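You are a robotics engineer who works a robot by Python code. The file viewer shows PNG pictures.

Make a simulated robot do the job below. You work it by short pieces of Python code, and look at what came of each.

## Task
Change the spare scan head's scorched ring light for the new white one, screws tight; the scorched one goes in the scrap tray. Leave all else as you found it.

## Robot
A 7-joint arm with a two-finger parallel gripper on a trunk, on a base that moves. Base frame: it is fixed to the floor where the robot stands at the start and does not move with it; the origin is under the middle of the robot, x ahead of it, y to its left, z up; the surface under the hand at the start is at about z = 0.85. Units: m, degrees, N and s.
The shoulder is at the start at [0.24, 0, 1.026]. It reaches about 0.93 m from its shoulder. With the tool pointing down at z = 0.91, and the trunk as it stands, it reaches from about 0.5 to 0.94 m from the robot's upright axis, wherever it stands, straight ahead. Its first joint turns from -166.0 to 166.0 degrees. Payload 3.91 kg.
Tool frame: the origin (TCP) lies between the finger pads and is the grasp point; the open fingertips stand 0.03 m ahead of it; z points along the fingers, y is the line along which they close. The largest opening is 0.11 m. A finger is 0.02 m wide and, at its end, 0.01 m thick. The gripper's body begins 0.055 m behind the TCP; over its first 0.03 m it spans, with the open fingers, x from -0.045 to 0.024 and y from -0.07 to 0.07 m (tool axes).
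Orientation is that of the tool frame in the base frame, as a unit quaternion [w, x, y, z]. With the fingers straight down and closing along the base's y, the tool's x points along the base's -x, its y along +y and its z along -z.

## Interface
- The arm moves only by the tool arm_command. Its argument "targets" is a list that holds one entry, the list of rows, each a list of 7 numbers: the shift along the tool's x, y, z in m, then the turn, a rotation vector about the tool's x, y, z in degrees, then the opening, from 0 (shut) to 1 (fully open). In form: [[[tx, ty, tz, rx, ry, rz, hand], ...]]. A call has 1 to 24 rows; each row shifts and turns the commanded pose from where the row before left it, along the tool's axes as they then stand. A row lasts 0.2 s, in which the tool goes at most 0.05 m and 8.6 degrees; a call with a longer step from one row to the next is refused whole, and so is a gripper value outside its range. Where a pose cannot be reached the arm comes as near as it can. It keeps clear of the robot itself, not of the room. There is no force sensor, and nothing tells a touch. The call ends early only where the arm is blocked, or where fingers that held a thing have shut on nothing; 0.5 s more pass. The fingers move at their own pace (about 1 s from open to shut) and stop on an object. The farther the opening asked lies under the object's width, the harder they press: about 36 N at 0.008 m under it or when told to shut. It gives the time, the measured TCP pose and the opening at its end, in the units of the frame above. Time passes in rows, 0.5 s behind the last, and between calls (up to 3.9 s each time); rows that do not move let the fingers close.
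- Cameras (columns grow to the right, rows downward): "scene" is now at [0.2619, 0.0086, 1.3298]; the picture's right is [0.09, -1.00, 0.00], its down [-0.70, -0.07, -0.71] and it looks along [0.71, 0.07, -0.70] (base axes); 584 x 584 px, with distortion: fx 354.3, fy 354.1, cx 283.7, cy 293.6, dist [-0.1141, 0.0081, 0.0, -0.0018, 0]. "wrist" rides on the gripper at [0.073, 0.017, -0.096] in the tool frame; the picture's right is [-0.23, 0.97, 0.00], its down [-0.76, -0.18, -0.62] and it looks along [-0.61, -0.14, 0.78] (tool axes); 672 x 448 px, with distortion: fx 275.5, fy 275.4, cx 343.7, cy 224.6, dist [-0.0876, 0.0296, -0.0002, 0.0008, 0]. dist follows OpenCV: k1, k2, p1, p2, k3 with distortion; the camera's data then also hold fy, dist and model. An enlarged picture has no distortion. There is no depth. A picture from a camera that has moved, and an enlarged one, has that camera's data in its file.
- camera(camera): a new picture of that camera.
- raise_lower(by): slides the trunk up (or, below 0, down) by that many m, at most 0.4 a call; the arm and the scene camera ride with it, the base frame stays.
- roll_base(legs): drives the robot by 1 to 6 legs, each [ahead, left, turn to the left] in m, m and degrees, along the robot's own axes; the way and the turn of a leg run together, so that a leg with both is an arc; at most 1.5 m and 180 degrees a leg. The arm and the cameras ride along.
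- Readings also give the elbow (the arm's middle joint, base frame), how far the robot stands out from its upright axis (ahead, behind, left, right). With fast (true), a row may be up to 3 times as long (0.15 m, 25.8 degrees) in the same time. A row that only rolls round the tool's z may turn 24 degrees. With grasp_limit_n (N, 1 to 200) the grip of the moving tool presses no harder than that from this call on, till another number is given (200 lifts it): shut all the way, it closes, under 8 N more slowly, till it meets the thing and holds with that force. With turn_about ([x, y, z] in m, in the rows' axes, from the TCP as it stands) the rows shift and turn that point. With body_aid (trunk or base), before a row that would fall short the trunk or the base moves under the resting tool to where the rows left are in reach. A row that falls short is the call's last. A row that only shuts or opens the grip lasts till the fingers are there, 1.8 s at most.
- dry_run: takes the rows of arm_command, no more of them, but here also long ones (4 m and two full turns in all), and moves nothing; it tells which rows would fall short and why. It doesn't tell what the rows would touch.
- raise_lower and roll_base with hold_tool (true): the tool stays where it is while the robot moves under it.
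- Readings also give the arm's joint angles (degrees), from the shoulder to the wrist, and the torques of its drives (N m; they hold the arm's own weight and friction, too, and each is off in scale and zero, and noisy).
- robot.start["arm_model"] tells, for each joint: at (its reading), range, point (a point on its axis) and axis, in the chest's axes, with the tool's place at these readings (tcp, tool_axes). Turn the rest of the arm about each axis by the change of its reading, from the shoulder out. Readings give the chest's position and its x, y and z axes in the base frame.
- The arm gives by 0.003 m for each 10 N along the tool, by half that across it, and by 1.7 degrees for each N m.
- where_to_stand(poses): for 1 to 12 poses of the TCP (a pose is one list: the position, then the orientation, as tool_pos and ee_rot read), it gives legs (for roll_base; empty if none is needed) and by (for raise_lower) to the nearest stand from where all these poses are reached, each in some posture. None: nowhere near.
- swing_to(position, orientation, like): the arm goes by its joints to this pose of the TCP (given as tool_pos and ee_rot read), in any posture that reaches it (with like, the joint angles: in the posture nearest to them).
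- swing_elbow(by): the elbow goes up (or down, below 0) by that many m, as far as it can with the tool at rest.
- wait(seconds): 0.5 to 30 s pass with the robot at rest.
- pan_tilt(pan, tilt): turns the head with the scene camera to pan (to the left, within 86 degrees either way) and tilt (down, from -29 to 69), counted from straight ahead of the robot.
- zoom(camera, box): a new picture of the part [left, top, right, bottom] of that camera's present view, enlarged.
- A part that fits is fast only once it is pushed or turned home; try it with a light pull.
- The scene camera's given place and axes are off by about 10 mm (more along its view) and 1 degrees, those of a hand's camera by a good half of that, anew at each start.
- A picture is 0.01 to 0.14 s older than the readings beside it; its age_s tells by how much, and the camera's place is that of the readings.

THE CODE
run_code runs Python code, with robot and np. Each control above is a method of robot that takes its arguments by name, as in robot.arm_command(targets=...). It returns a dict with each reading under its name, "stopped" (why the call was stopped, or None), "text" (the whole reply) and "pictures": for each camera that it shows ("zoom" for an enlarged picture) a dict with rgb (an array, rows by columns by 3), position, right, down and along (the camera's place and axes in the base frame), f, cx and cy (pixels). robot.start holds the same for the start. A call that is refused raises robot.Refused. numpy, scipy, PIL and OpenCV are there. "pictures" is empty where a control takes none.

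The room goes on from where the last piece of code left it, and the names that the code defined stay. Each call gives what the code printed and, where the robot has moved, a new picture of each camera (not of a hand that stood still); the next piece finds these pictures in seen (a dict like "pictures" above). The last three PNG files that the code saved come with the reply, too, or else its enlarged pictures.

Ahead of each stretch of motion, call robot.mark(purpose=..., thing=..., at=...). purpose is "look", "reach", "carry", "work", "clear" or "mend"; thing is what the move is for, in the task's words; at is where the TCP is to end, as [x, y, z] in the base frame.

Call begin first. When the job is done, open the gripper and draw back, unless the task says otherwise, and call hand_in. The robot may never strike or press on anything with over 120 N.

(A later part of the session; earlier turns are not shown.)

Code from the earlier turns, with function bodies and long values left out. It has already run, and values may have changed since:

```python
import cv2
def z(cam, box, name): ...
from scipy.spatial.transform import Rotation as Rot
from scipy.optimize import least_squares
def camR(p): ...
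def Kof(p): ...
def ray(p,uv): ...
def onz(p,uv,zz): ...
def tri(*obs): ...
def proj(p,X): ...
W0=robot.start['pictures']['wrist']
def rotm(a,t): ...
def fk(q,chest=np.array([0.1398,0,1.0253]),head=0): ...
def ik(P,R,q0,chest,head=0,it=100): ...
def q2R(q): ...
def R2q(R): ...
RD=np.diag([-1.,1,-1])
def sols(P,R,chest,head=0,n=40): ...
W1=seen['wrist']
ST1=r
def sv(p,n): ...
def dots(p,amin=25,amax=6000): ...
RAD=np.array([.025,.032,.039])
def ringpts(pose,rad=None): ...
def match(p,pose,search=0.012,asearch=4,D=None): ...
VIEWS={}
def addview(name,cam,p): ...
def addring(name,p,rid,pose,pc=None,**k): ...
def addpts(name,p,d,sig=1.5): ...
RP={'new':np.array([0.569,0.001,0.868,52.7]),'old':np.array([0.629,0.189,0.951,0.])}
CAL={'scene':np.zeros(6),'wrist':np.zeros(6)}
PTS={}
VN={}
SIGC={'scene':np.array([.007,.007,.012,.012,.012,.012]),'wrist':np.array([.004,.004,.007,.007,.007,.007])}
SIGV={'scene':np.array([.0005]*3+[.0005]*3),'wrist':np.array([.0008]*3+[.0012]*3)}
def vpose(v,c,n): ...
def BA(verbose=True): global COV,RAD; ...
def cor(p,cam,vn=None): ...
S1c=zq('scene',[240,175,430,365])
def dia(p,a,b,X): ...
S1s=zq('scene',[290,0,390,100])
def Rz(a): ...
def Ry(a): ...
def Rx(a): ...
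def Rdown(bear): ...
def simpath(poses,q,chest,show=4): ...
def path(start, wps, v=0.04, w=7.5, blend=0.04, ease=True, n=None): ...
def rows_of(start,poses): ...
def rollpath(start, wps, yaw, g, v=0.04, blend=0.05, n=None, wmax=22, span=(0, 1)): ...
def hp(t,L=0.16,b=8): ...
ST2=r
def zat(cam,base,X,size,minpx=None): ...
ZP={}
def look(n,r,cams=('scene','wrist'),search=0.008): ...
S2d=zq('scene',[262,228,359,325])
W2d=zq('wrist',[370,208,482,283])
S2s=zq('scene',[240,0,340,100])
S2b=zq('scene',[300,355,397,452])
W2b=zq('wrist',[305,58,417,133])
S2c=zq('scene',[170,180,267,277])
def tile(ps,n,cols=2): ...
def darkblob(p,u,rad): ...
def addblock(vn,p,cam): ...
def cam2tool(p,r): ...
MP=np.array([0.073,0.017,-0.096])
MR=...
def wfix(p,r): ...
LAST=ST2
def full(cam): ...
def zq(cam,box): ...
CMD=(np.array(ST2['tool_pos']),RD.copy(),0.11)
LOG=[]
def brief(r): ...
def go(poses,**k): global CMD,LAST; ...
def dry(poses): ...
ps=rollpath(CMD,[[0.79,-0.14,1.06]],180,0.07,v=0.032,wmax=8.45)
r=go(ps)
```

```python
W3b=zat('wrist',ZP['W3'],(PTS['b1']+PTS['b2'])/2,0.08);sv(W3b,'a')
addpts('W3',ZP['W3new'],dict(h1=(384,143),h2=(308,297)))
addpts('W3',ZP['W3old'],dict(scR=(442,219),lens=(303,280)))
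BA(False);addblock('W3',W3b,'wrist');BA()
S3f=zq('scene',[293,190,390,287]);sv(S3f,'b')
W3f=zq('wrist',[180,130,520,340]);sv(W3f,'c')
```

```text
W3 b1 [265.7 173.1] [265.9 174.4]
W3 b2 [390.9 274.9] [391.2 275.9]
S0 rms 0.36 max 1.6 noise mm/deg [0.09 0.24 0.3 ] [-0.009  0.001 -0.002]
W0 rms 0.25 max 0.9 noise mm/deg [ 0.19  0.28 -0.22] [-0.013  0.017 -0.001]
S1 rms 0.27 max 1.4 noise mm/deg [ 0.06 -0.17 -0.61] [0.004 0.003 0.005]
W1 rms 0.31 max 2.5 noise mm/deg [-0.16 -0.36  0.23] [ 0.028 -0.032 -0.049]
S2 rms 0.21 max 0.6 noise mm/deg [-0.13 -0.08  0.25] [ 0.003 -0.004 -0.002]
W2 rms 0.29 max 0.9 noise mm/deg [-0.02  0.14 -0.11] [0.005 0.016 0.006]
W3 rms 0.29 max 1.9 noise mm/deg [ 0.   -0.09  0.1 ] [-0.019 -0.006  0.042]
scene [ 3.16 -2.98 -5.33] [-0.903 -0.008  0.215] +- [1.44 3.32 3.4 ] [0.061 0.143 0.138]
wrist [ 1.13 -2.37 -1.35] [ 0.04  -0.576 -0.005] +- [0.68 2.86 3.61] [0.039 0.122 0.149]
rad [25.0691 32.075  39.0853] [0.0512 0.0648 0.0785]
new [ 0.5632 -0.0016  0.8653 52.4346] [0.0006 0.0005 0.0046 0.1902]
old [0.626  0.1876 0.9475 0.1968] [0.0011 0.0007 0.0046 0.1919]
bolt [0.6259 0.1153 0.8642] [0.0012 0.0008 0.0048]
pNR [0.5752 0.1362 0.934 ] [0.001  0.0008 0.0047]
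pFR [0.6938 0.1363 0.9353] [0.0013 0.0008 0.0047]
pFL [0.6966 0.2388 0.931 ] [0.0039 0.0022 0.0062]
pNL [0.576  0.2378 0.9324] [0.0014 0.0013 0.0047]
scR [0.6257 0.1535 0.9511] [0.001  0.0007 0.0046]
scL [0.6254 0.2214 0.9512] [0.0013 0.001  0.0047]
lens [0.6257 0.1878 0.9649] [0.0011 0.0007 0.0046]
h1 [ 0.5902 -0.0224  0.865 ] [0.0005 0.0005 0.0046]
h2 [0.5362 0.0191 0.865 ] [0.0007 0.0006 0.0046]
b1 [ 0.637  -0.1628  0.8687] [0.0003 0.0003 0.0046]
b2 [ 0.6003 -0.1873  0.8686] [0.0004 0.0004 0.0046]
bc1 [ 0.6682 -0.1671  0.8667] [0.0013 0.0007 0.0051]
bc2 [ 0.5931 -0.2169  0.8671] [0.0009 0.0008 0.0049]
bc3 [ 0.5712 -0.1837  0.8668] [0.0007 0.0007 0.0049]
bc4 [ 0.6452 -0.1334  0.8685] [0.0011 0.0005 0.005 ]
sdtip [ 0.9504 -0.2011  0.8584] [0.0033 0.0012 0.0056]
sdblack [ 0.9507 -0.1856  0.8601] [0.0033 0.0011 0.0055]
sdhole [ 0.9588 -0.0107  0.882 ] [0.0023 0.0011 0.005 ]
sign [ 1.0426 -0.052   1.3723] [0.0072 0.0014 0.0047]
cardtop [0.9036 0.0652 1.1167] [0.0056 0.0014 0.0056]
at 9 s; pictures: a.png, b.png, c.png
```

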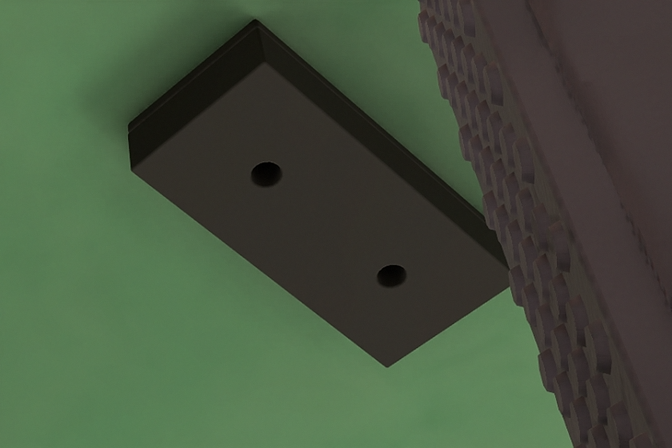

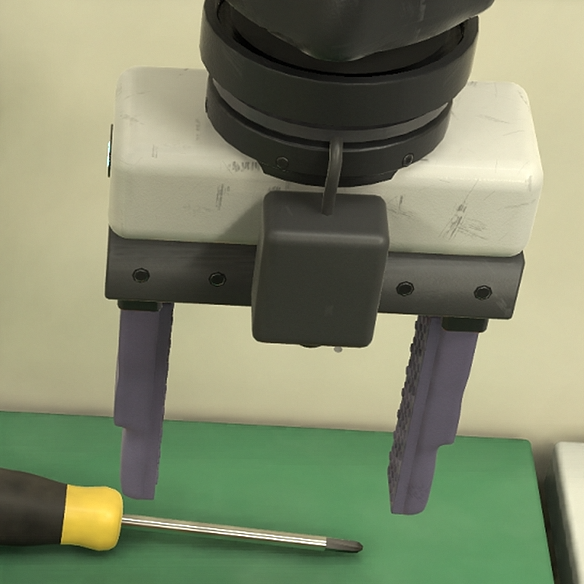

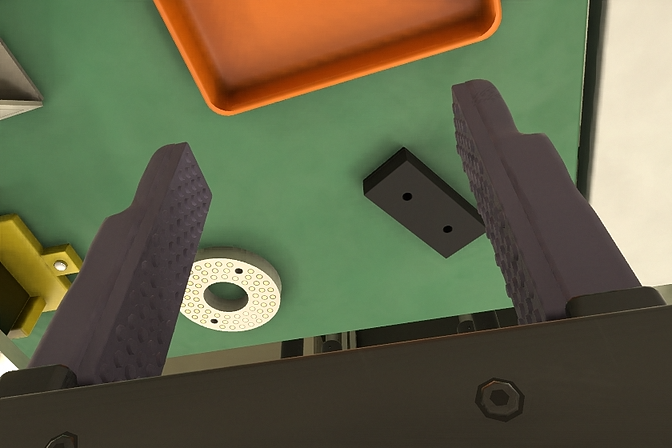

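```python
def toolcam(p):
    # corrected wrist camera expressed in the tool frame
    c=CAL['wrist'];R=MR@Rot.from_rotvec(c[3:]).as_matrix();q=dict(p);q.update(position=MP+MR@c[:3],right=R[:,0],down=R[:,1],along=R[:,2]);return q
def onplane(p,uv,ax,val):
    o,d=ray(p,uv);return o+d*(val-o[ax])/d[ax]
FL=zq('wrist',[215,170,327,245]);FR=zq('wrist',[370,140,482,215])
def draw(p,c,X,col=(255,0,0),img=None,line=False,r=3):
    im=(p['rgb'] if img is None else img).copy();U=proj(c,X)
    if line: cv2.polylines(im,[np.round(U*16).astype(np.int32)],False,col,1,cv2.LINE_AA,4)
    else:
        for u in U: cv2.circle(im,tuple(int(v) for v in np.round(u*16)),r*16,col,1,cv2.LINE_AA,4)
    return im
w_=LAST['width']
sv(draw(FL,toolcam(FL),[[.01,-w_/2,.03],[-.01,-w_/2,.03],[.01,-w_/2,0],[-.01,-w_/2,0]]),'a')
sv(draw(FR,toolcam(FR),[[.01,w_/2,.03],[-.01,w_/2,.03],[.01,w_/2,0],[-.01,w_/2,0]]),'b')
print(toolcam(FL)['position'])
```

```text
[ 0.0754  0.0187 -0.0956]
at 9 s; pictures: a.png, b.png
```

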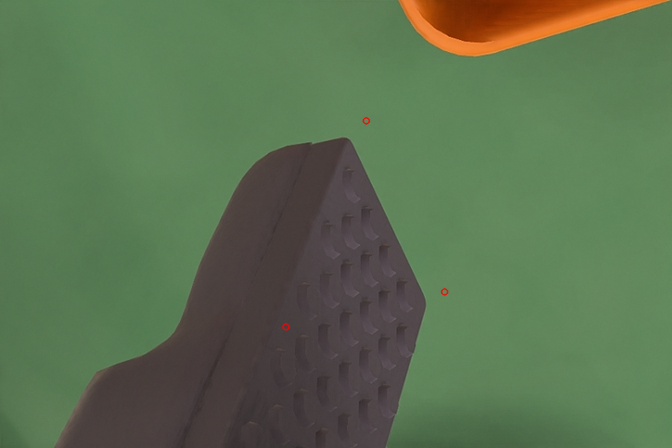

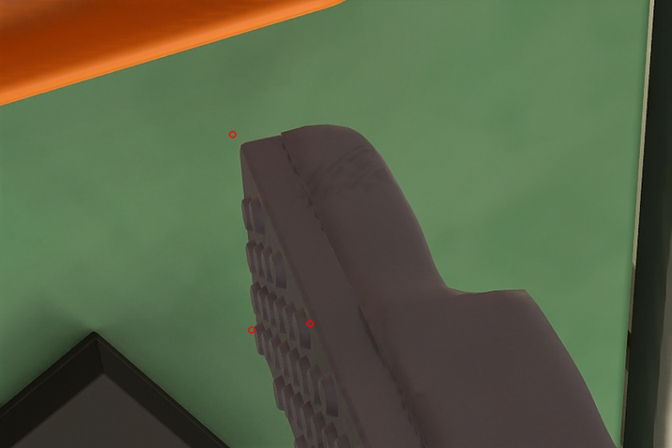

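```python
for off in (0.0005,0.001,0.0015):
    print(off,onplane(toolcam(FL),(348,137),1,-w_/2-off),onplane(toolcam(FL),(427,305),1,-w_/2-off),onplane(toolcam(FR),(240,144),1,w_/2+off))
for zz in (0.028,0.029,0.03): print(zz,onplane(toolcam(FL),(348,137),2,zz),onplane(toolcam(FL),(427,305),2,zz),onplane(toolcam(FR),(240,144),2,zz))
# ring thickness from the far side view
c=cor(ZP['W3new'],'wrist','W3');a=onz(c,(330,104),RP['new'][2]);o,d=ray(c,(325,66));print('ring edge',a,np.linalg.norm(a[:2]-RP['new'][:2]),'bottom',o+d*np.linalg.norm((a-o)[:2])/np.linalg.norm(d[:2]))
c=cor(W2d,'wrist','W2');print('butt',onz(c,(615,192),0.867),'front',onz(c,(321,222),0.8645))
c=cor(S2d,'scene','S2');print('butt',onz(c,(65,266),0.867),'front',onz(c,(311,290),0.8645))
G=np.array([0.9555,-0.034,0.884])
ps=rollpath(CMD,[[0.90,-0.09,0.99],G+[0,0,0.065]],87,0.058,v=0.03,wmax=8.45)
r=go(ps)
```

```text
0.0005 [ 0.0108 -0.036   0.0261] [-0.0085 -0.036   0.0261] [0.0092 0.036  0.0295]
0.001 [ 0.0102 -0.0365  0.0272] [-0.0093 -0.0365  0.0272] [0.0073 0.0365 0.0331]
0.0015 [ 0.0096 -0.037   0.0283] [-0.0101 -0.037   0.0283] [0.0054 0.037  0.0367]
0.028 [ 0.0098 -0.0369  0.028 ] [-0.0098 -0.0369  0.028 ] [0.01   0.0358 0.028 ]
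0.029 [ 0.0093 -0.0374  0.029 ] [-0.0105 -0.0374  0.029 ] [0.0095 0.036  0.029 ]
0.03 [ 0.0087 -0.0378  0.03  ] [-0.0112 -0.0378  0.03  ] [0.0089 0.0361 0.03  ]
ring edge [ 0.6068 -0.014   0.8653] 0.045299390813948806 bottom [ 0.6085 -0.011   0.8523]
butt [0.9589 0.0042 0.867 ] front [ 0.952  -0.101   0.8645]
butt [0.9558 0.0044 0.867 ] front [ 0.9527 -0.0993  0.8645]
t 12.0 stopped None pos [0.9557, -0.0351, 0.9483] err mm [ 0.2 -1.1 -0.7] deg [-0.   -0.16 -0.08] w 0.0589
   q [-29.4, 97.7, 106.6, 51.8, 73.7, 81.9, -107.1] tq [0.5, 24.5, -5.99, -1.94, 0.16, -0.09, 0.0] elb [0.6092, 0.058, 1.1935]
at 12 s; pictures: scene, wrist
```

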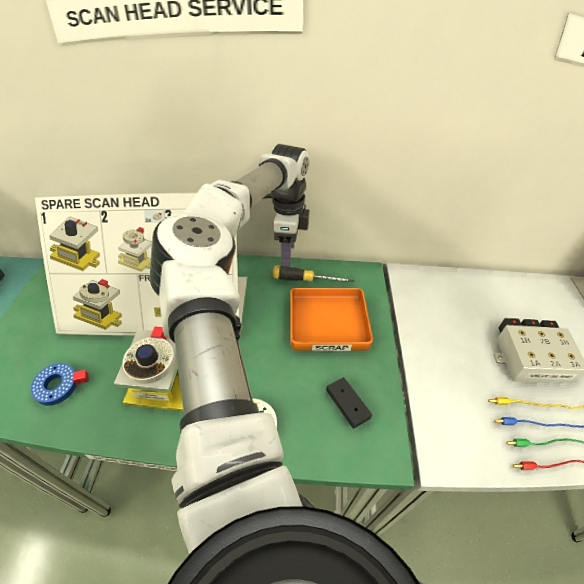

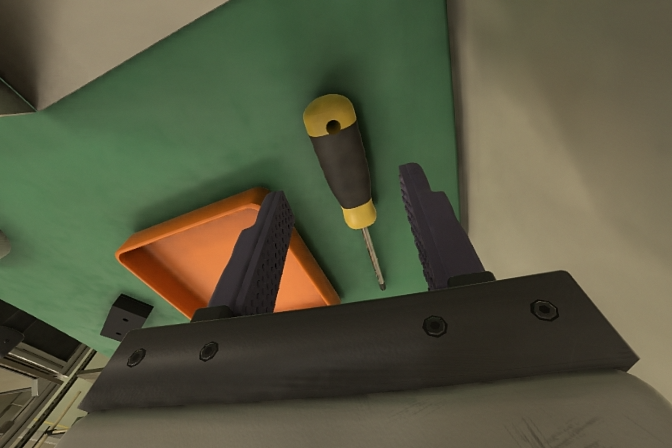

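```python
look(4,LAST)
W4d=zq('wrist',[230,85,455,235]);W4t=zq('wrist',[318,220,430,295]);tile([W4d,W4t],'a')
S4k=zq('scene',[30,190,180,340]);S4l=zq('scene',[80,420,177,517]);tile([S4k,S4l],'b')
S4d=zq('scene',[262,215,359,312]);tile([S4d,ZP['S4old']],'c')
```

```text
S4 new 6 of 6
S4 old 34 of 34
at 12 s; pictures: a.png, b.png, c.png
```

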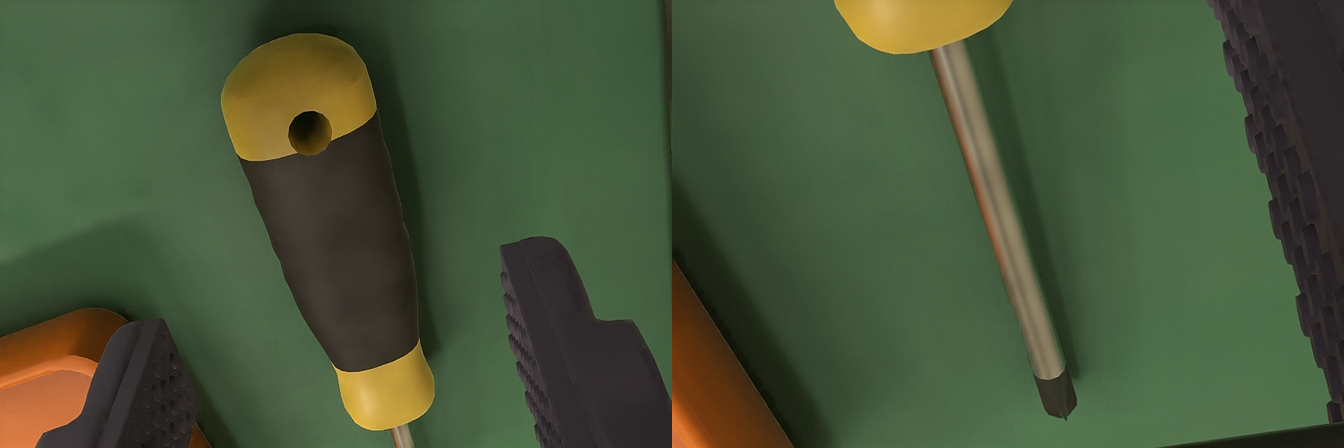

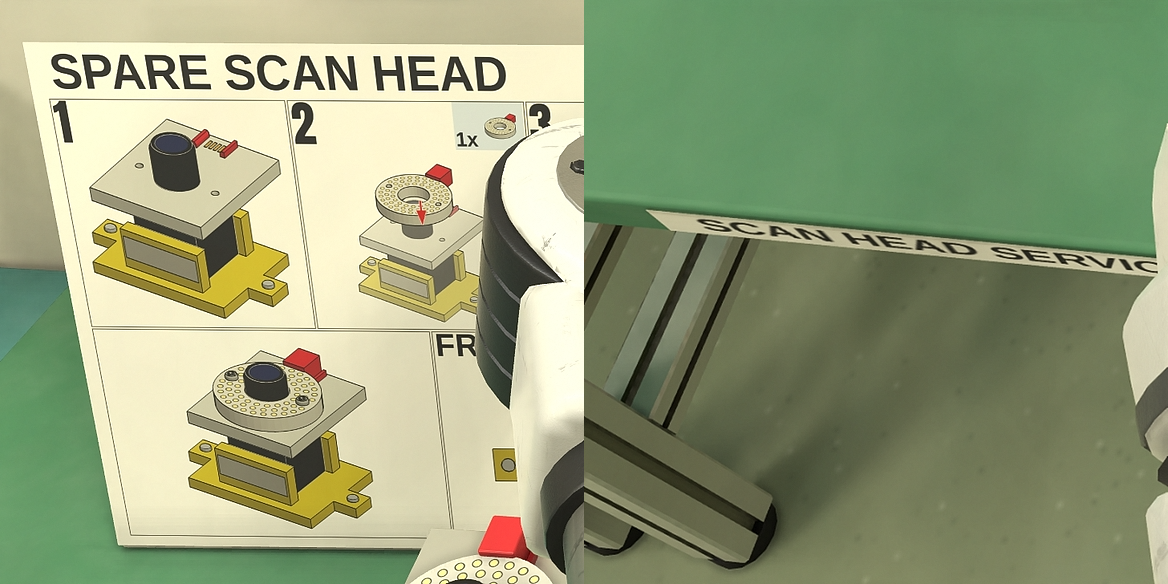

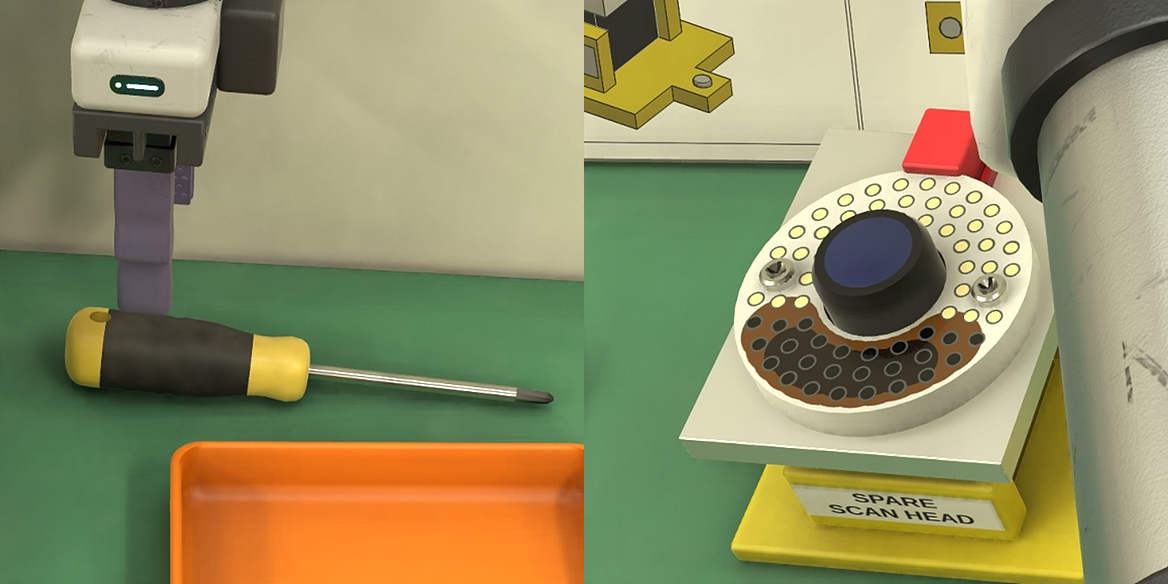

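```python
import inspect
addpts('W4',W4d,dict(sdhole=(310,133)));addpts('W4',W4t,dict(sdtip=(1062-672,417)),3)
addpts('S4',S4d,dict(sdhole=(100,316),sdtip=(554,399),sdblack=(517,395)))
addpts('S4',ZP['S4old'],dict(scL=(776-584,270),scR=(988-584,286),lens=(867-584,252),pNL=(679-584,438),pNR=(1002-584,464),pFL=(828-584,128)))
W4b=zat('wrist',ZP['W4'],(PTS['b1']+PTS['b2'])/2,0.08);addblock('W4',W4b,'wrist')
def BA(verbose=True,only=None):
    global RAD,COV
    vs=list(VIEWS);rids=list(RP)
    cnt={}
    for vn in vs:
        for k,d,w in VIEWS[vn]['pts']: cnt.setdefault(k,[]).append((vn,d))
    pk=[k for k in cnt if len(set(a for a,b in cnt[k]))>1]
    for k in pk:
        if k not in PTS:
            A=np.zeros((3,3));b=np.zeros(3)
            for vn,d in cnt[k]:
                o,R=vpose(VIEWS[vn],CAL[VIEWS[vn]['cam']],np.zeros(6));d=R@d;M=np.eye(3)-np.outer(d,d);A+=M;b+=M@o
            PTS[k]=np.linalg.solve(A,b)
    x0=np.r_[CAL['scene'],CAL['wrist'],RAD,np.concatenate([RP[k] for k in rids]),np.concatenate([PTS[k] for k in pk]),np.concatenate([VN.get(v,np.zeros(6)) for v in vs])]
    def un(x):
        c={'scene':x[:6],'wrist':x[6:12]};rad=x[12:15];i=15
        rp={k:x[i+4*j:i+4*j+4] for j,k in enumerate(rids)};i+=4*len(rids)
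        pt={k:x[i+3*j:i+3*j+3] for j,k in enumerate(pk)};i+=3*len(pk)
        vn={k:x[i+6*j:i+6*j+6] for j,k in enumerate(vs)}
        return c,rad,rp,pt,vn
    def res(x,rep=False):
        c,rad,rp,pt,vn=un(x);out=[c['scene']/SIGC['scene'],c['wrist']/SIGC['wrist'],[((MP+MR@c['wrist'][:3])[2]+0.0950)/0.0005],(rad-[.025,.032,.039])/5e-5]
        for k in vs:
            v=VIEWS[k];out.append(vn[k]/v.get('sig',SIGV[v['cam']]));o,R=vpose(v,c[v['cam']],vn[k]);n0=len(out)
            for rid,idx,d,w in v['ring']:
                X=(ringpts(rp[rid],rad)[idx]-o)@R;out.append(((X[:,:2]/X[:,2:]-d[:,:2]/d[:,2:])*w).ravel())
            for kk,d,w in v['pts']:
                if kk in pt:
                    X=(pt[kk]-o)@R;out.append((X[:2]/X[2]-d[:2]/d[2])*w)
            if rep and len(out)>n0: e=np.concatenate(out[n0:]);print(k,'rms',e.std().round(2),'max',np.abs(e).max().round(1),'noise mm/deg',(vn[k][:3]*1e3).round(2),np.degrees(vn[k][3:]).round(3))
        return np.concatenate(out)
    s=least_squares(res,x0,x_scale='jac',loss='soft_l1',f_scale=2.5,max_nfev=40)
    c,RAD,rp,pt,vn=un(s.x);CAL.update(c);RP.update(rp);PTS.update(pt);VN.update(vn)
    COV=np.linalg.pinv(s.jac.T@s.jac);sc,srad,srp,spt,_=un(np.sqrt(np.diag(COV)))
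    if verbose:
        res(s.x,True)
        for k in c: print(k,(c[k][:3]*1e3).round(2),np.degrees(c[k][3:]).round(3),'+-',(sc[k][:3]*1e3).round(2),np.degrees(sc[k][3:]).round(3))
        print('rad',RAD*1e3,'cam in tool',MP+MR@c['wrist'][:3])
        for k in rp: print(k,rp[k],srp[k])
        for k in pt:
            if only is None or k in only: print(k,pt[k],spt[k])
BA(only=['sdtip','sdhole','sdblack','scL','scR','b1','b2','lens','pNR'])
c=cor(W4d,'wrist','W4');s=cor(S4d,'scene','S4')
def axisplane(p,l1,l2):
    # plane through the camera holding the axis of a round thing, from pairs of outline points
    o=np.array(p['position']);m=[ray(p,a)[1]+ray(p,b)[1] for a,b in (l1,l2)];n=np.cross(*m);return o,n/np.linalg.norm(n)
o1,n1=axisplane(c,((238,157),(376,110)),((337,371),(419,343)))
o2,n2=axisplane(s,((110,309),(100,388)),((515,388),(513,401)))
ax=np.cross(n1,n2);ax/=np.linalg.norm(ax);ax*=-np.sign(ax[1]);print(ax,np.degrees(np.arctan2(ax[1],ax[0])))
for y in (0.004,-0.034,-0.2): print(np.linalg.solve(np.array([n1,n2,[0,1,0]]),[n1@o1,n2@o2,y]))
print('dia',dia(c,(238,157),(376,110),[.957,-.01,.867]),dia(s,(160,316),(156,393),[.956,-.034,.867]))
```

```text
W4 b1 [356.8 182.3] [362.  176.7]
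W4 b2 [312.2 262.6] [318.3 256.1]
S0 rms 0.36 max 1.6 noise mm/deg [0.13 0.2  0.23] [-0.008  0.002  0.001]
W0 rms 0.24 max 0.9 noise mm/deg [ 0.16  0.27 -0.19] [-0.01   0.021  0.005]
S1 rms 0.27 max 1.4 noise mm/deg [ 0.1  -0.13 -0.64] [0.001 0.004 0.006]
W1 rms 0.32 max 2.4 noise mm/deg [-0.16 -0.44  0.39] [ 0.04  -0.024 -0.045]
S2 rms 0.21 max 0.6 noise mm/deg [-0.17 -0.01  0.19] [-0.    -0.005 -0.001]
W2 rms 0.31 max 1.0 noise mm/deg [ 0.06  0.05 -0.03] [0.018 0.025 0.006]
W3 rms 0.3 max 1.9 noise mm/deg [ 0.03 -0.22  0.16] [-0.004  0.009  0.045]
S4 rms 0.32 max 1.1 noise mm/deg [-0.05 -0.07  0.15] [ 0.005 -0.001 -0.006]
W4 rms 0.34 max 0.5 noise mm/deg [-0.09  0.3  -0.32] [-0.044 -0.038 -0.011]
scene [ 3.2  -2.65 -4.21] [-0.895  0.008  0.214] +- [0.94 0.78 0.67] [0.054 0.084 0.086]
wrist [ 1.23 -2.57 -0.78] [ 0.017 -0.603 -0.013] +- [0.48 0.38 0.43] [0.037 0.073 0.088]
rad [25.0386 32.0357 39.0369] cam in tool [ 0.0752  0.0188 -0.095 ]
new [ 0.5635 -0.0018  0.865  52.428 ] [0.0004 0.0004 0.0006 0.1112]
old [0.6261 0.1871 0.9471 0.1903] [0.0007 0.0004 0.0006 0.1139]
pNR [0.5755 0.1358 0.9337] [0.0007 0.0006 0.0009]
scR [0.6258 0.153  0.9508] [0.0006 0.0004 0.0007]
scL [0.6255 0.2208 0.951 ] [0.0009 0.0007 0.001 ]
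lens [0.6259 0.1874 0.9646] [0.0007 0.0005 0.0007]
b1 [ 0.6373 -0.1628  0.8681] [0.0003 0.0003 0.0007]
b2 [ 0.6006 -0.1873  0.868 ] [0.0003 0.0003 0.0007]
sdtip [ 0.9502 -0.2012  0.8579] [0.0006 0.0006 0.0008]
sdblack [ 0.9505 -0.1858  0.8595] [0.0032 0.0008 0.0031]
sdhole [ 0.956  -0.0113  0.884 ] [0.0005 0.0005 0.0008]
[-0.0116 -0.9981 -0.0603] -90.6651292824969
[0.9532 0.004  0.8697]
[ 0.9528 -0.034   0.8674]
[ 0.9509 -0.2     0.8573]
dia 0.031708173111904776 0.03236005238270993
at 12 s; pictures: 072_zoom.png
```

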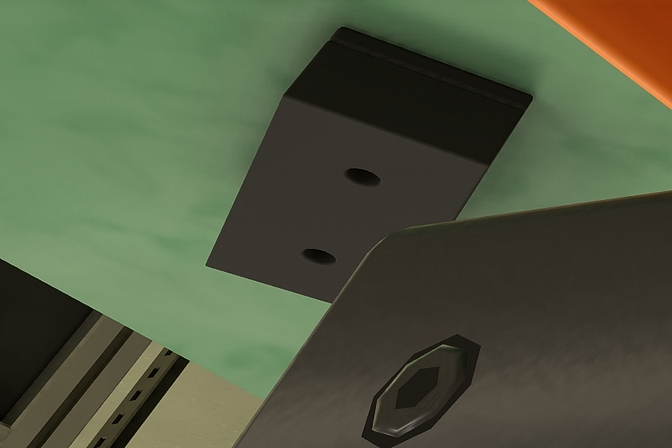

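```python
TZ=0.8515
CMD=(CMD[0]+np.array([0.0002,-0.0011,-0.0002]),CMD[1],CMD[2])
G=np.array([0.9528,-0.036,0.8840]);Rg=Rdown(89.2)
robot.mark(purpose='reach',thing='screwdriver',at=G.tolist())
ps=path(CMD,[(G+[0,0,0.035],Rg,0.054),(G,Rg,0.05)],v=0.016,blend=0.02)
ps+=[(G,Rg,0.05),(G,Rg,0.0)]
r=go(ps)
W5d=zq('wrist',[200,90,500,300]);S5d=zq('scene',[262,215,359,312]);tile([W5d,S5d],'a')
```

```text
t 14.1 stopped None pos [0.953, -0.0363, 0.8838] err mm [ 0.2 -0.3 -0.2] deg [ 0.16 -0.16 -0.01] w 0.0323
   q [-29.0, 92.7, 109.0, 51.6, 75.9, 76.8, -109.7] tq [0.56, 23.94, -5.77, -1.61, 0.11, -0.11, -0.01] elb [0.6074, 0.0529, 1.1598]
at 14 s; pictures: scene, wrist, a.png
```

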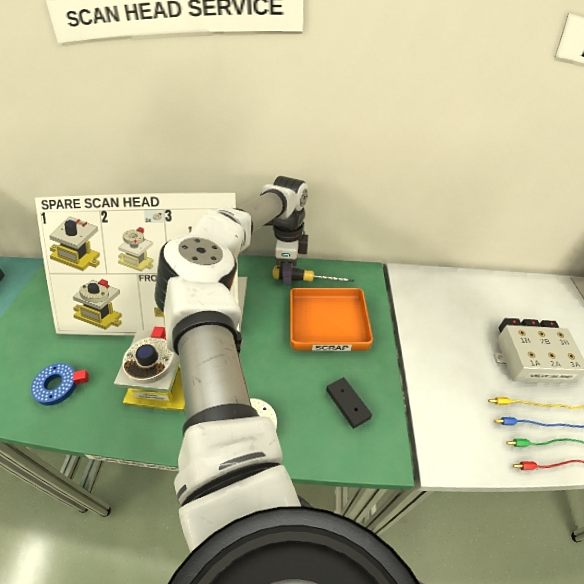

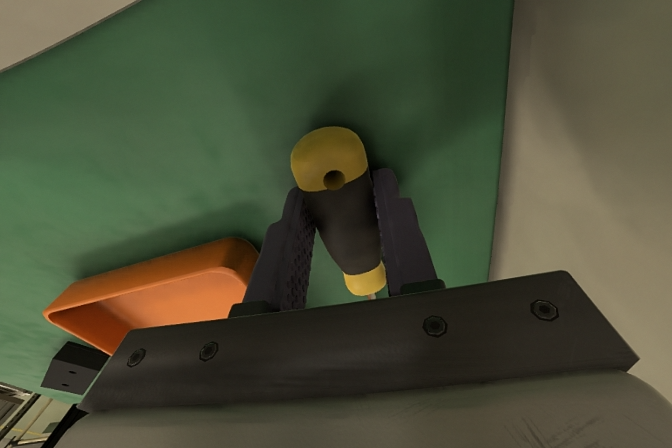

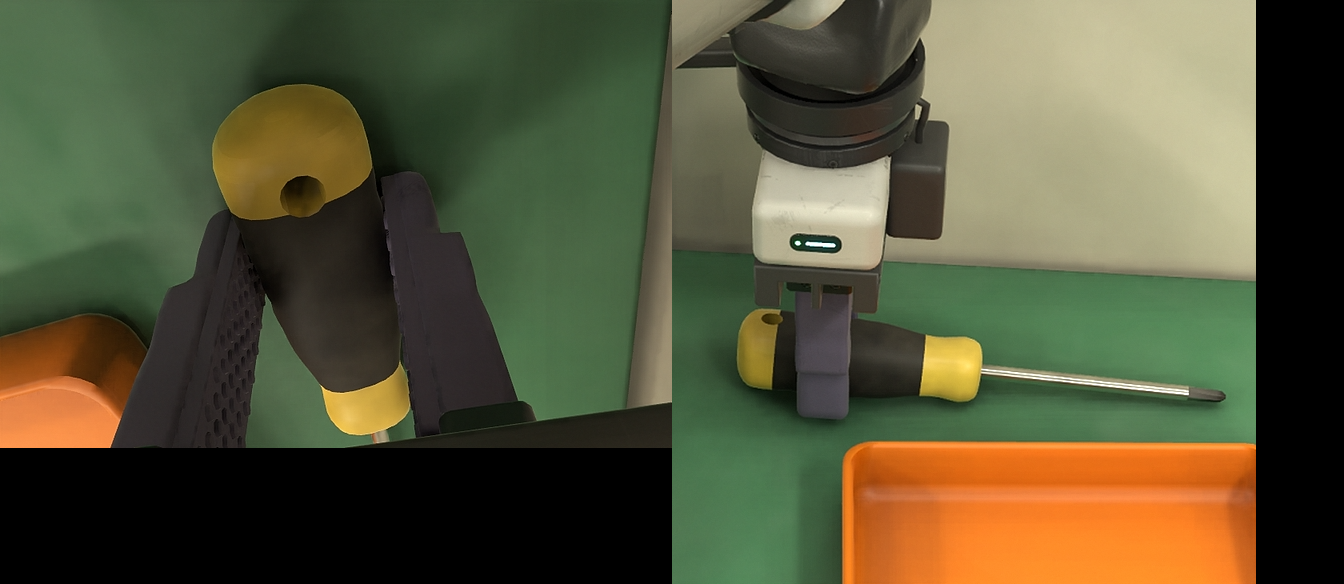

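```python
from scipy.interpolate import PchipInterpolator
def retime(f,v=0.04,w=8.3,n=None):
    S=np.linspace(0,1,401);Q=[f(s) for s in S]
    d=[max(np.linalg.norm(b[0]-a[0])/v,np.degrees(Rot.from_matrix(a[1].T@b[1]).magnitude())/w,1e-6) for a,b in zip(Q,Q[1:])];T=np.r_[0,np.cumsum(d)]
    N=n or 1
    while True:
        k=np.arange(N);sp=np.minimum(1,np.minimum((k+1)/2.5,(N-k)/2.5))
        if sp.sum()>=T[-1]:break
        N+=1
    return [f(np.interp(t,T,S)) for t in np.cumsum(sp)/sp.sum()*T[-1]]
def kpath(keys,**k):
    # keys: [s, x,y,z, bearing, tilt, opening]
    K=np.array(keys,float);I=PchipInterpolator(K[:,0],K[:,1:])
    def f(s):
        a=I(s);return (a[:3],Rdown(a[3])@Ry(a[4]),float(a[5]))
    return retime(f,**k)
GRAB0=(G.copy(),Rg.copy())
TIP=np.array([-0.165,0,0.026]);CG=np.array([0,0,0.016])
Pp=np.array([0.70,-0.235,TZ]);t0=94.0
Rp=Rdown(-90)@Ry(t0);Pend=Pp-Rp@TIP;print(Pend)
ps=kpath([[0,*G,89.2,0,0],[0.14,G[0]-0.004,G[1]-0.008,G[2]+0.07,87,0,0],[0.5,0.83,-0.15,1.03,-5,8,0],[0.8,0.73,-0.19,1.06,-70,40,0],[1,0.70,-0.197,1.055,-90,68,0]])
print(len(ps))
for p in ps[::3]: print(p[0].round(3),(p[0]+p[1]@TIP).round(3),(p[0]+p[1]@np.array([.1,.017,-.1])).round(3))
ch=[0.178,-0.09,1.156]
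simpath([p[:2] for p in ps],LAST['joint angles'],ch)
dry(ps)
```

```text
[ 0.7    -0.1976  1.0143]
28
[ 0.953 -0.036  0.9  ] [ 0.95  -0.201  0.874] [0.971 0.063 1.   ]
[ 0.934 -0.061  0.979] [ 0.894 -0.221  0.951] [0.975 0.031 1.08 ]
[ 0.904 -0.091  0.999] [ 0.802 -0.22   0.967] [ 0.977 -0.027  1.103]
[ 0.873 -0.119  1.013] [ 0.728 -0.193  0.975] [ 0.963 -0.092  1.121]
[ 0.841 -0.143  1.026] [ 0.68  -0.151  0.98 ] [ 0.929 -0.156  1.137]
[ 0.806 -0.162  1.039] [ 0.661 -0.106  0.979] [ 0.872 -0.205  1.158]
[ 0.772 -0.176  1.051] [ 0.668 -0.078  0.965] [ 0.8   -0.227  1.181]
[ 0.739 -0.187  1.059] [ 0.687 -0.079  0.943] [ 0.734 -0.217  1.199]
[ 0.713 -0.195  1.059] [ 0.701 -0.115  0.913] [ 0.693 -0.179  1.2  ]
[ 0.7   -0.197  1.055] [ 0.7   -0.159  0.892] [ 0.683 -0.142  1.185]
0 [ -29.   94.  108.   52.   75.   78. -110.] 0.0 [[0.609, 0.056, 1.17], [0.953, -0.036, 1.105]]
4 [-33. 102. 104.  65.  74.  83. -97.] 0.0 [[0.594, 0.072, 1.225], [0.923, -0.075, 1.192]]
8 [-37. 106. 100.  80.  76.  82. -76.] 0.0 [[0.578, 0.09, 1.247], [0.873, -0.117, 1.214]]
12 [-41. 107.  96.  93.  79.  80. -54.] 0.0 [[0.561, 0.11, 1.258], [0.816, -0.145, 1.229]]
16 [-49. 106.  89. 108.  82.  73. -31.] 0.0 [[0.531, 0.148, 1.256], [0.748, -0.141, 1.241]]
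20 [-60.  97.  82. 120.  82.  64.  -4.] 0.0 [[0.489, 0.2, 1.203], [0.694, -0.097, 1.234]]
24 [-66.  77.  78. 121.  69.  61.  32.] 0.0 [[0.451, 0.219, 1.084], [0.688, -0.034, 1.185]]
27 [-68.  64.  77. 118.  60.  63.  49.] 0.0 [[0.432, 0.201, 1.005], [0.7, -0.007, 1.132]]
every row is in reach
at 14 s; pictures: scene, wrist
```

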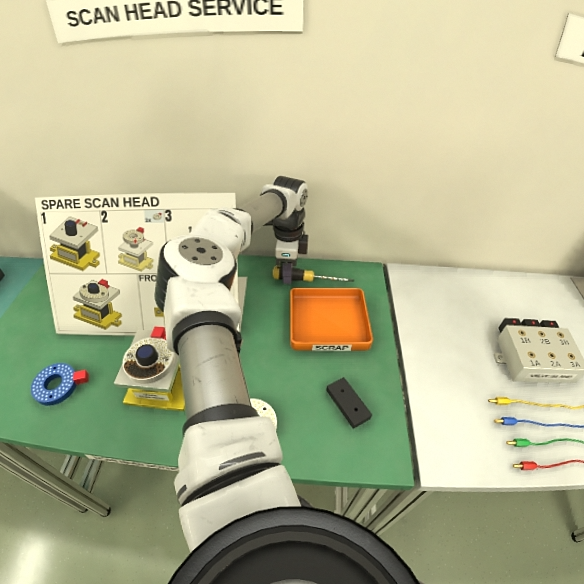

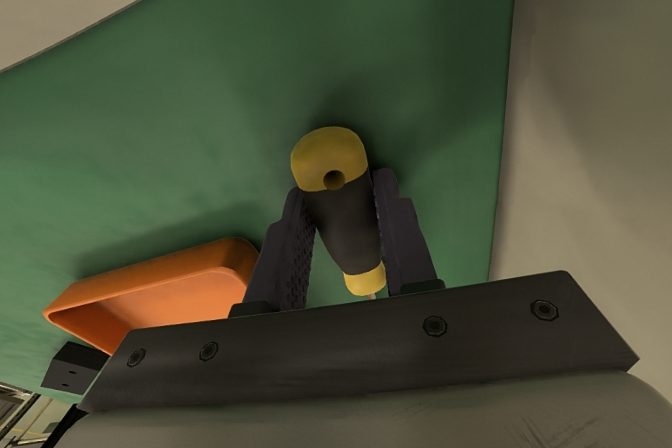

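```python
ps=kpath([[0,*G,89.2,0,0],[0.17,G[0]-0.004,G[1]-0.008,G[2]+0.07,87,0,0],[0.62,0.83,-0.15,1.04,-5,8,0],[1,0.725,-0.19,1.07,-72,42,0]],w=8.45)
print(len(ps))
robot.mark(purpose='carry',thing='screwdriver',at=Pend.tolist())
r=go(ps)
def toolpose(r=None):
    r=r or LAST;return np.array(r['tool_pos']),q2R(r['ee_rot'])
b=full('scene');P,R=toolpose()
p=zat('scene',b,P+R@(TIP*0.4),0.26);sv(draw(p,cor(p,'scene'),[P+R@TIP,P+R@CG]),'a')
```

```text
24
t 19.5 stopped None pos [0.7244, -0.1905, 1.0701] err mm [-0.6 -0.5  0.1] deg [-0.23  0.06  0.18] w 0.0323
   q [-64.2, 86.2, 77.1, 122.3, 75.8, 62.0, 15.1] tq [-0.19, 13.62, -7.89, -0.29, -0.07, -1.05, -0.08] elb [0.4664, 0.2189, 1.1411]
at 20 s; pictures: scene, wrist, a.png
```

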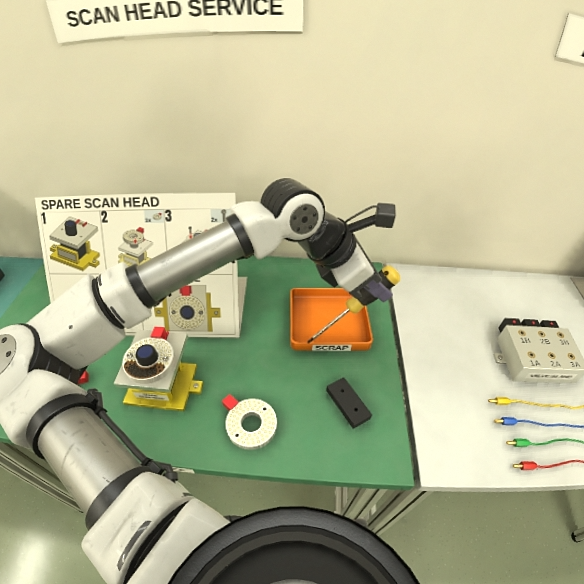

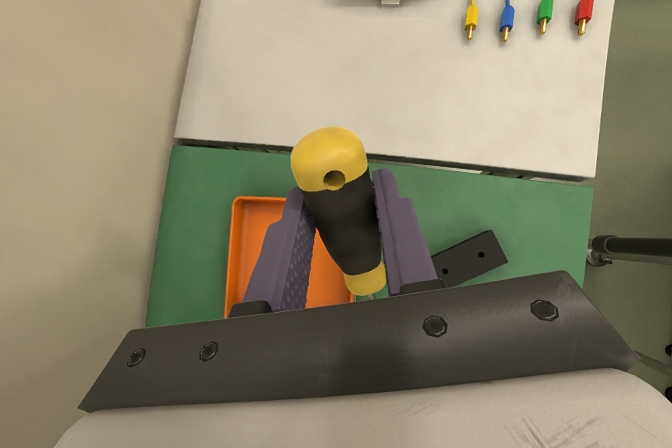

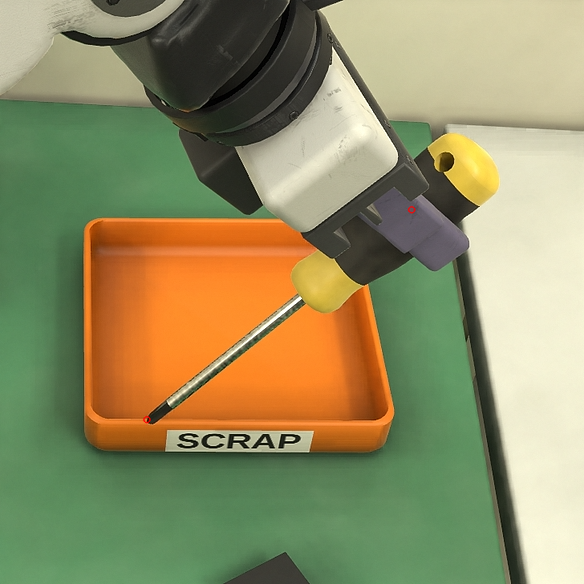

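```python
Ppre=Pend+[0,0,0.03]
SL=[s for s in sols(Ppre,Rp,ch,n=80) if s[0][5]>0 and s[0][2]>0]
SL.sort(key=lambda s:s[1][2])
for q,e in SL: print(q.round(0),e.round(3))
qt=min(SL,key=lambda s:abs(s[1][2]-1.13))[0];q0=np.array(LAST['joint angles'])
for u in np.linspace(0,1,8):
    P,R,pts,_=fk(q0+(qt-q0)*u,np.array(ch));print(P.round(3),(P+R@TIP).round(3),pts[3].round(3))
```

```text
[-15.  17.   3. 114.  78.  96.  48.] [ 0.411 -0.055  0.821]
[-148.  -26.  126.  114.   90.  115.   46.] [ 0.44  -0.158  0.84 ]
[-148.  -26.  126.  114.   90.  115.   46.] [ 0.44  -0.159  0.84 ]
[-64.  30.  63. 114.  62.  75.  56.] [0.391 0.073 0.853]
[-70.  38.  73. 114.  56.  68.  60.] [0.389 0.114 0.879]
[-72.  78. 102. 114.   5.  47. 102.] [0.421 0.232 1.076]
[-69.  88. 108. 114. -11.  47. 115.] [0.437 0.234 1.132]
[-67.  93. 111. 114. -19.  49. 122.] [0.447 0.23  1.161]
[-60. 107. 123. 114. -40.  57. 140.] [0.479 0.198 1.243]
[ 0.723 -0.191  1.071] [ 0.69  -0.091  0.941] [0.466 0.219 1.14 ]
[ 0.698 -0.202  1.055] [ 0.674 -0.108  0.918] [0.462 0.221 1.139]
[ 0.677 -0.21   1.047] [ 0.661 -0.131  0.901] [0.458 0.223 1.138]
[ 0.665 -0.216  1.046] [ 0.651 -0.158  0.89 ] [0.455 0.225 1.136]
[ 0.661 -0.218  1.048] [ 0.648 -0.186  0.885] [0.451 0.227 1.135]
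[ 0.666 -0.216  1.051] [ 0.655 -0.211  0.884] [0.446 0.229 1.134]
[ 0.68 -0.21  1.05] [ 0.672 -0.229  0.884] [0.442 0.232 1.133]
[ 0.7   -0.198  1.044] [ 0.7   -0.235  0.881] [0.437 0.234 1.132]
at 20 s; pictures: none, as the robot has not moved
```

```python
Ppre=Pend+[0,0,0.045]
qt,e=ik(Ppre,Rp,qt,np.array(ch));print(qt,e)
def swing(P,R,like):
    global CMD,LAST
    r=robot.swing_to(position=[float(x) for x in P],orientation=R2q(R),like=[float(x) for x in like])
    CMD=(np.array(P),R,CMD[2]);LAST=r;brief(r);return r
r=swing(Ppre,Rp,qt)
b=full('scene');P,R=toolpose()
p=zat('scene',b,P+R@(TIP*0.4),0.26);sv(draw(p,cor(p,'scene'),[P+R@TIP,P+R@CG,Pp]),'a')
```

```text
[-69.4396  89.136  106.5479 114.8773 -12.1116  46.8726 114.3156] 5.667033207789371e-07
t 22.2 stopped None pos [0.6999, -0.1977, 1.0595] err mm [-0.1 -0.1  0.2] deg [ 0.28 -0.16  0.29] w 0.0323
   q [-70.5, 86.5, 104.4, 115.3, -7.3, 46.0, 110.1] tq [-0.1, 13.81, -8.36, 2.03, -0.68, 0.36, -0.05] elb [0.4292, 0.2381, 1.1248]
at 22 s; pictures: scene, wrist, a.png
```

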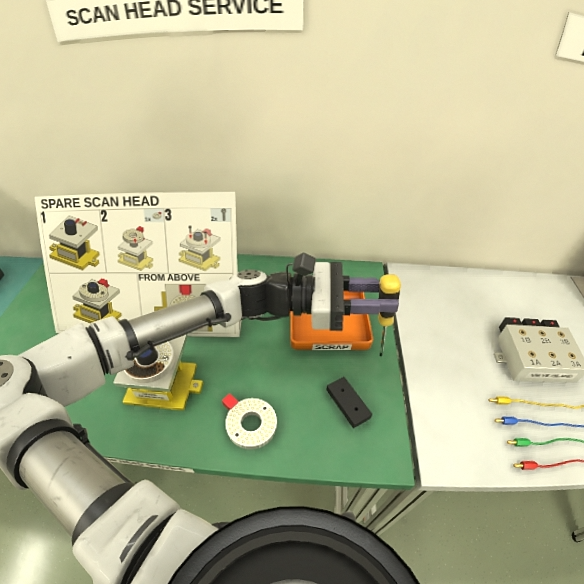

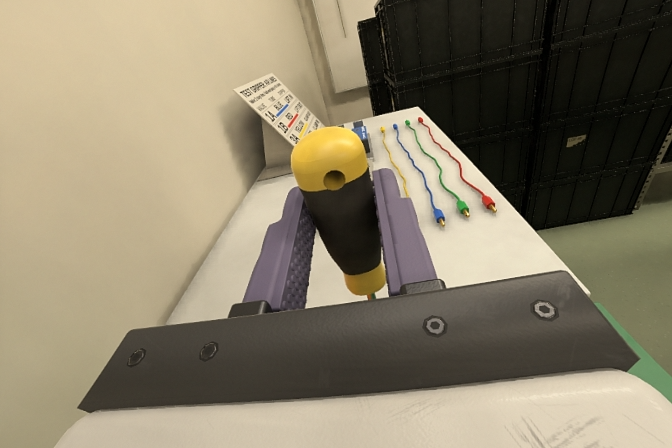

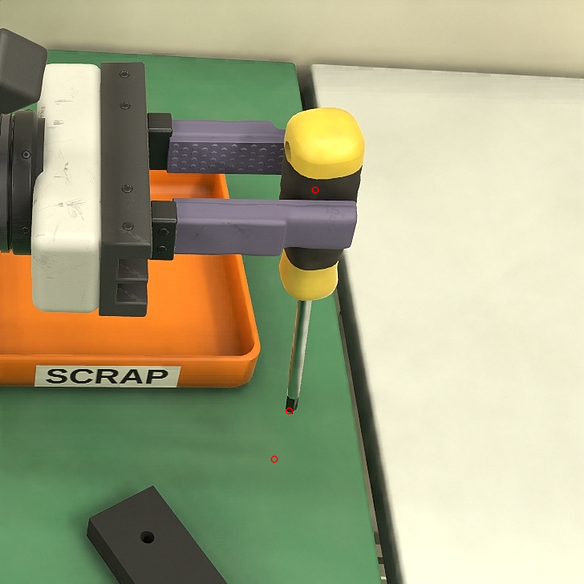

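```python
C0=Pend+Rp@CG
def pivotposes(C,bear,ta,tb,dz0,dz1,cg=CG,w=6.0):
    def f(s):
        R=Rdown(bear)@Ry(ta+(tb-ta)*s);return (C+[0,0,dz0+(dz1-dz0)*s]-R@cg,R,0.)
    return retime(f,v=0.01,w=w)
ps=path(CMD,[(Pend+[0,0,-0.001],Rp,0)],v=0.012)+pivotposes(C0,-90,t0,t0-55,-0.001,-0.0045)
print(len(ps))
robot.mark(purpose='work',thing='screwdriver (bring it in line with the hand)',at=ps[-1][0].tolist())
r=go(ps,grasp_limit_n=10)
b=full('scene');P,R=toolpose()
p=zat('scene',b,(C0+Pp)/2,0.26);sv(draw(p,cor(p,'scene'),[P+R@CG,Pp]),'a')
```

```text
17
t 23.4 stopped stopped in row 5: the held thing left the tool; the commanded pose is now the measured one pos [0.6991, -0.1968, 1.0208] err mm [-0.9  6.6 -2.5] deg [-55.07  -0.24   0.08] w 0.0246
   q [-70.0, 83.0, 108.4, 113.1, -5.2, 47.1, 113.5] tq [0.31, 13.73, -7.19, 1.94, -0.4, 0.39, -0.04] elb [0.4329, 0.2326, 1.1]
clock: 23.4
tool_pos: [0.6991, -0.1968, 1.0208]
ee_rot: [0.516, 0.482, -0.482, 0.519]
width: 0.0246
joint angles: [-70.0, 83.0, 108.4, 113.1, -5.2, 47.1, 113.5]
joint torques: [0.31, 13.73, -7.19, 1.94, -0.4, 0.39, -0.04]
elbow: [0.4329, 0.2326, 1.1]
joints allow a turn about the tool's z of: [110.0, -330.0]
trunk travel left (down, up): [-0.67, 0.012]
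robot x, y, heading: [0.0396, -0.0864, 0.1]
stands out: [0.715, 0.34, 0.39, 0.34]
chest position: [0.1795, -0.09, 1.1555]
chest axes: [[1.0, 0.0, 0.0001], [0.0, 1.0, 0.0], [-0.0001, 0.0, 1.0]]
head pan, tilt: [5.4, 44.7]
stopped in row 5: the held thing left the tool; the commanded pose is now the measured one
Traceback (most recent call last):
  File "code31", line 10, in <module>
    r=go(ps,grasp_limit_n=10)
  File "code19", line 24, in go
    if r['stopped']: print(r['text']);raise RuntimeError('stopped')
                                      ^^^^^^^^^^^^^^^^^^^^^^^^^^^^^
RuntimeError: stopped
at 23 s; pictures: scene, wrist
```

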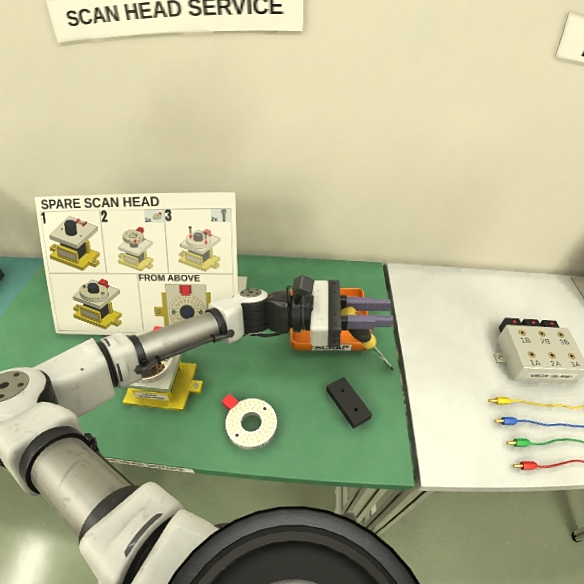

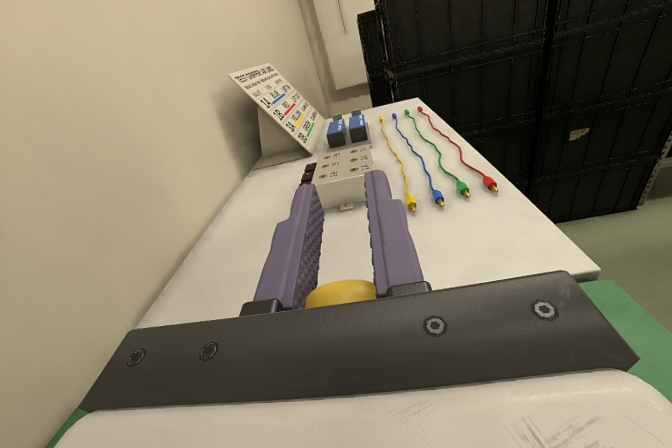

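```python
def sync():
    global CMD
    P,R=toolpose();CMD=(P,R,CMD[2])
sync()
b=full('scene');sv(b,'a');sv(zq('scene',[270,270,430,430]),'b');sv(full('wrist'),'c')
```

```text
at 23 s; pictures: a.png, b.png, c.png
```

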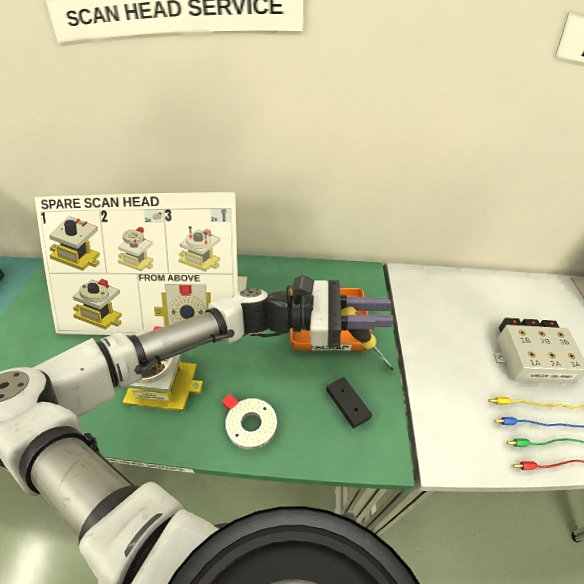

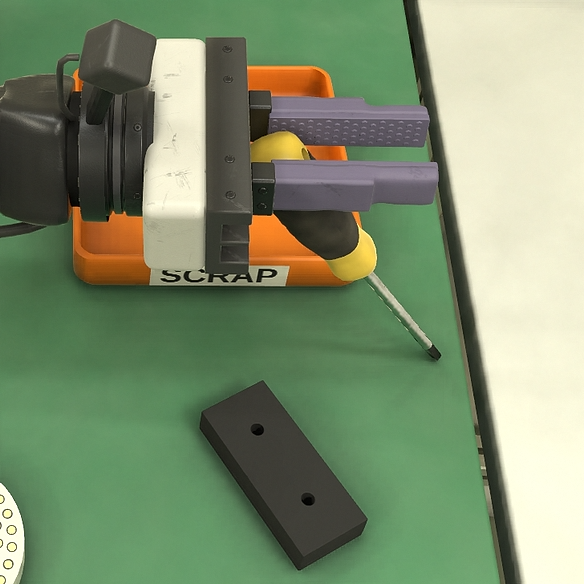

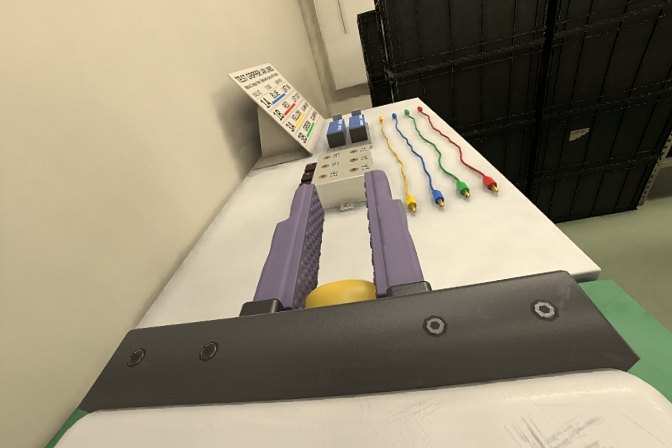

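```python
A1=zq('scene',[312,280,409,377]);A2=zq('wrist',[270,240,420,340])
big=cv2.resize(A1['rgb'],None,fx=2,fy=2,interpolation=cv2.INTER_CUBIC);sv(big,'a');sv(A2,'b')
print({k:v for k,v in robot.camera(camera='scene').items() if k!='pictures'})
```

```text
{'stopped': None, 'text': 'taken', 'taken': ''}
at 23 s; pictures: a.png, b.png
```

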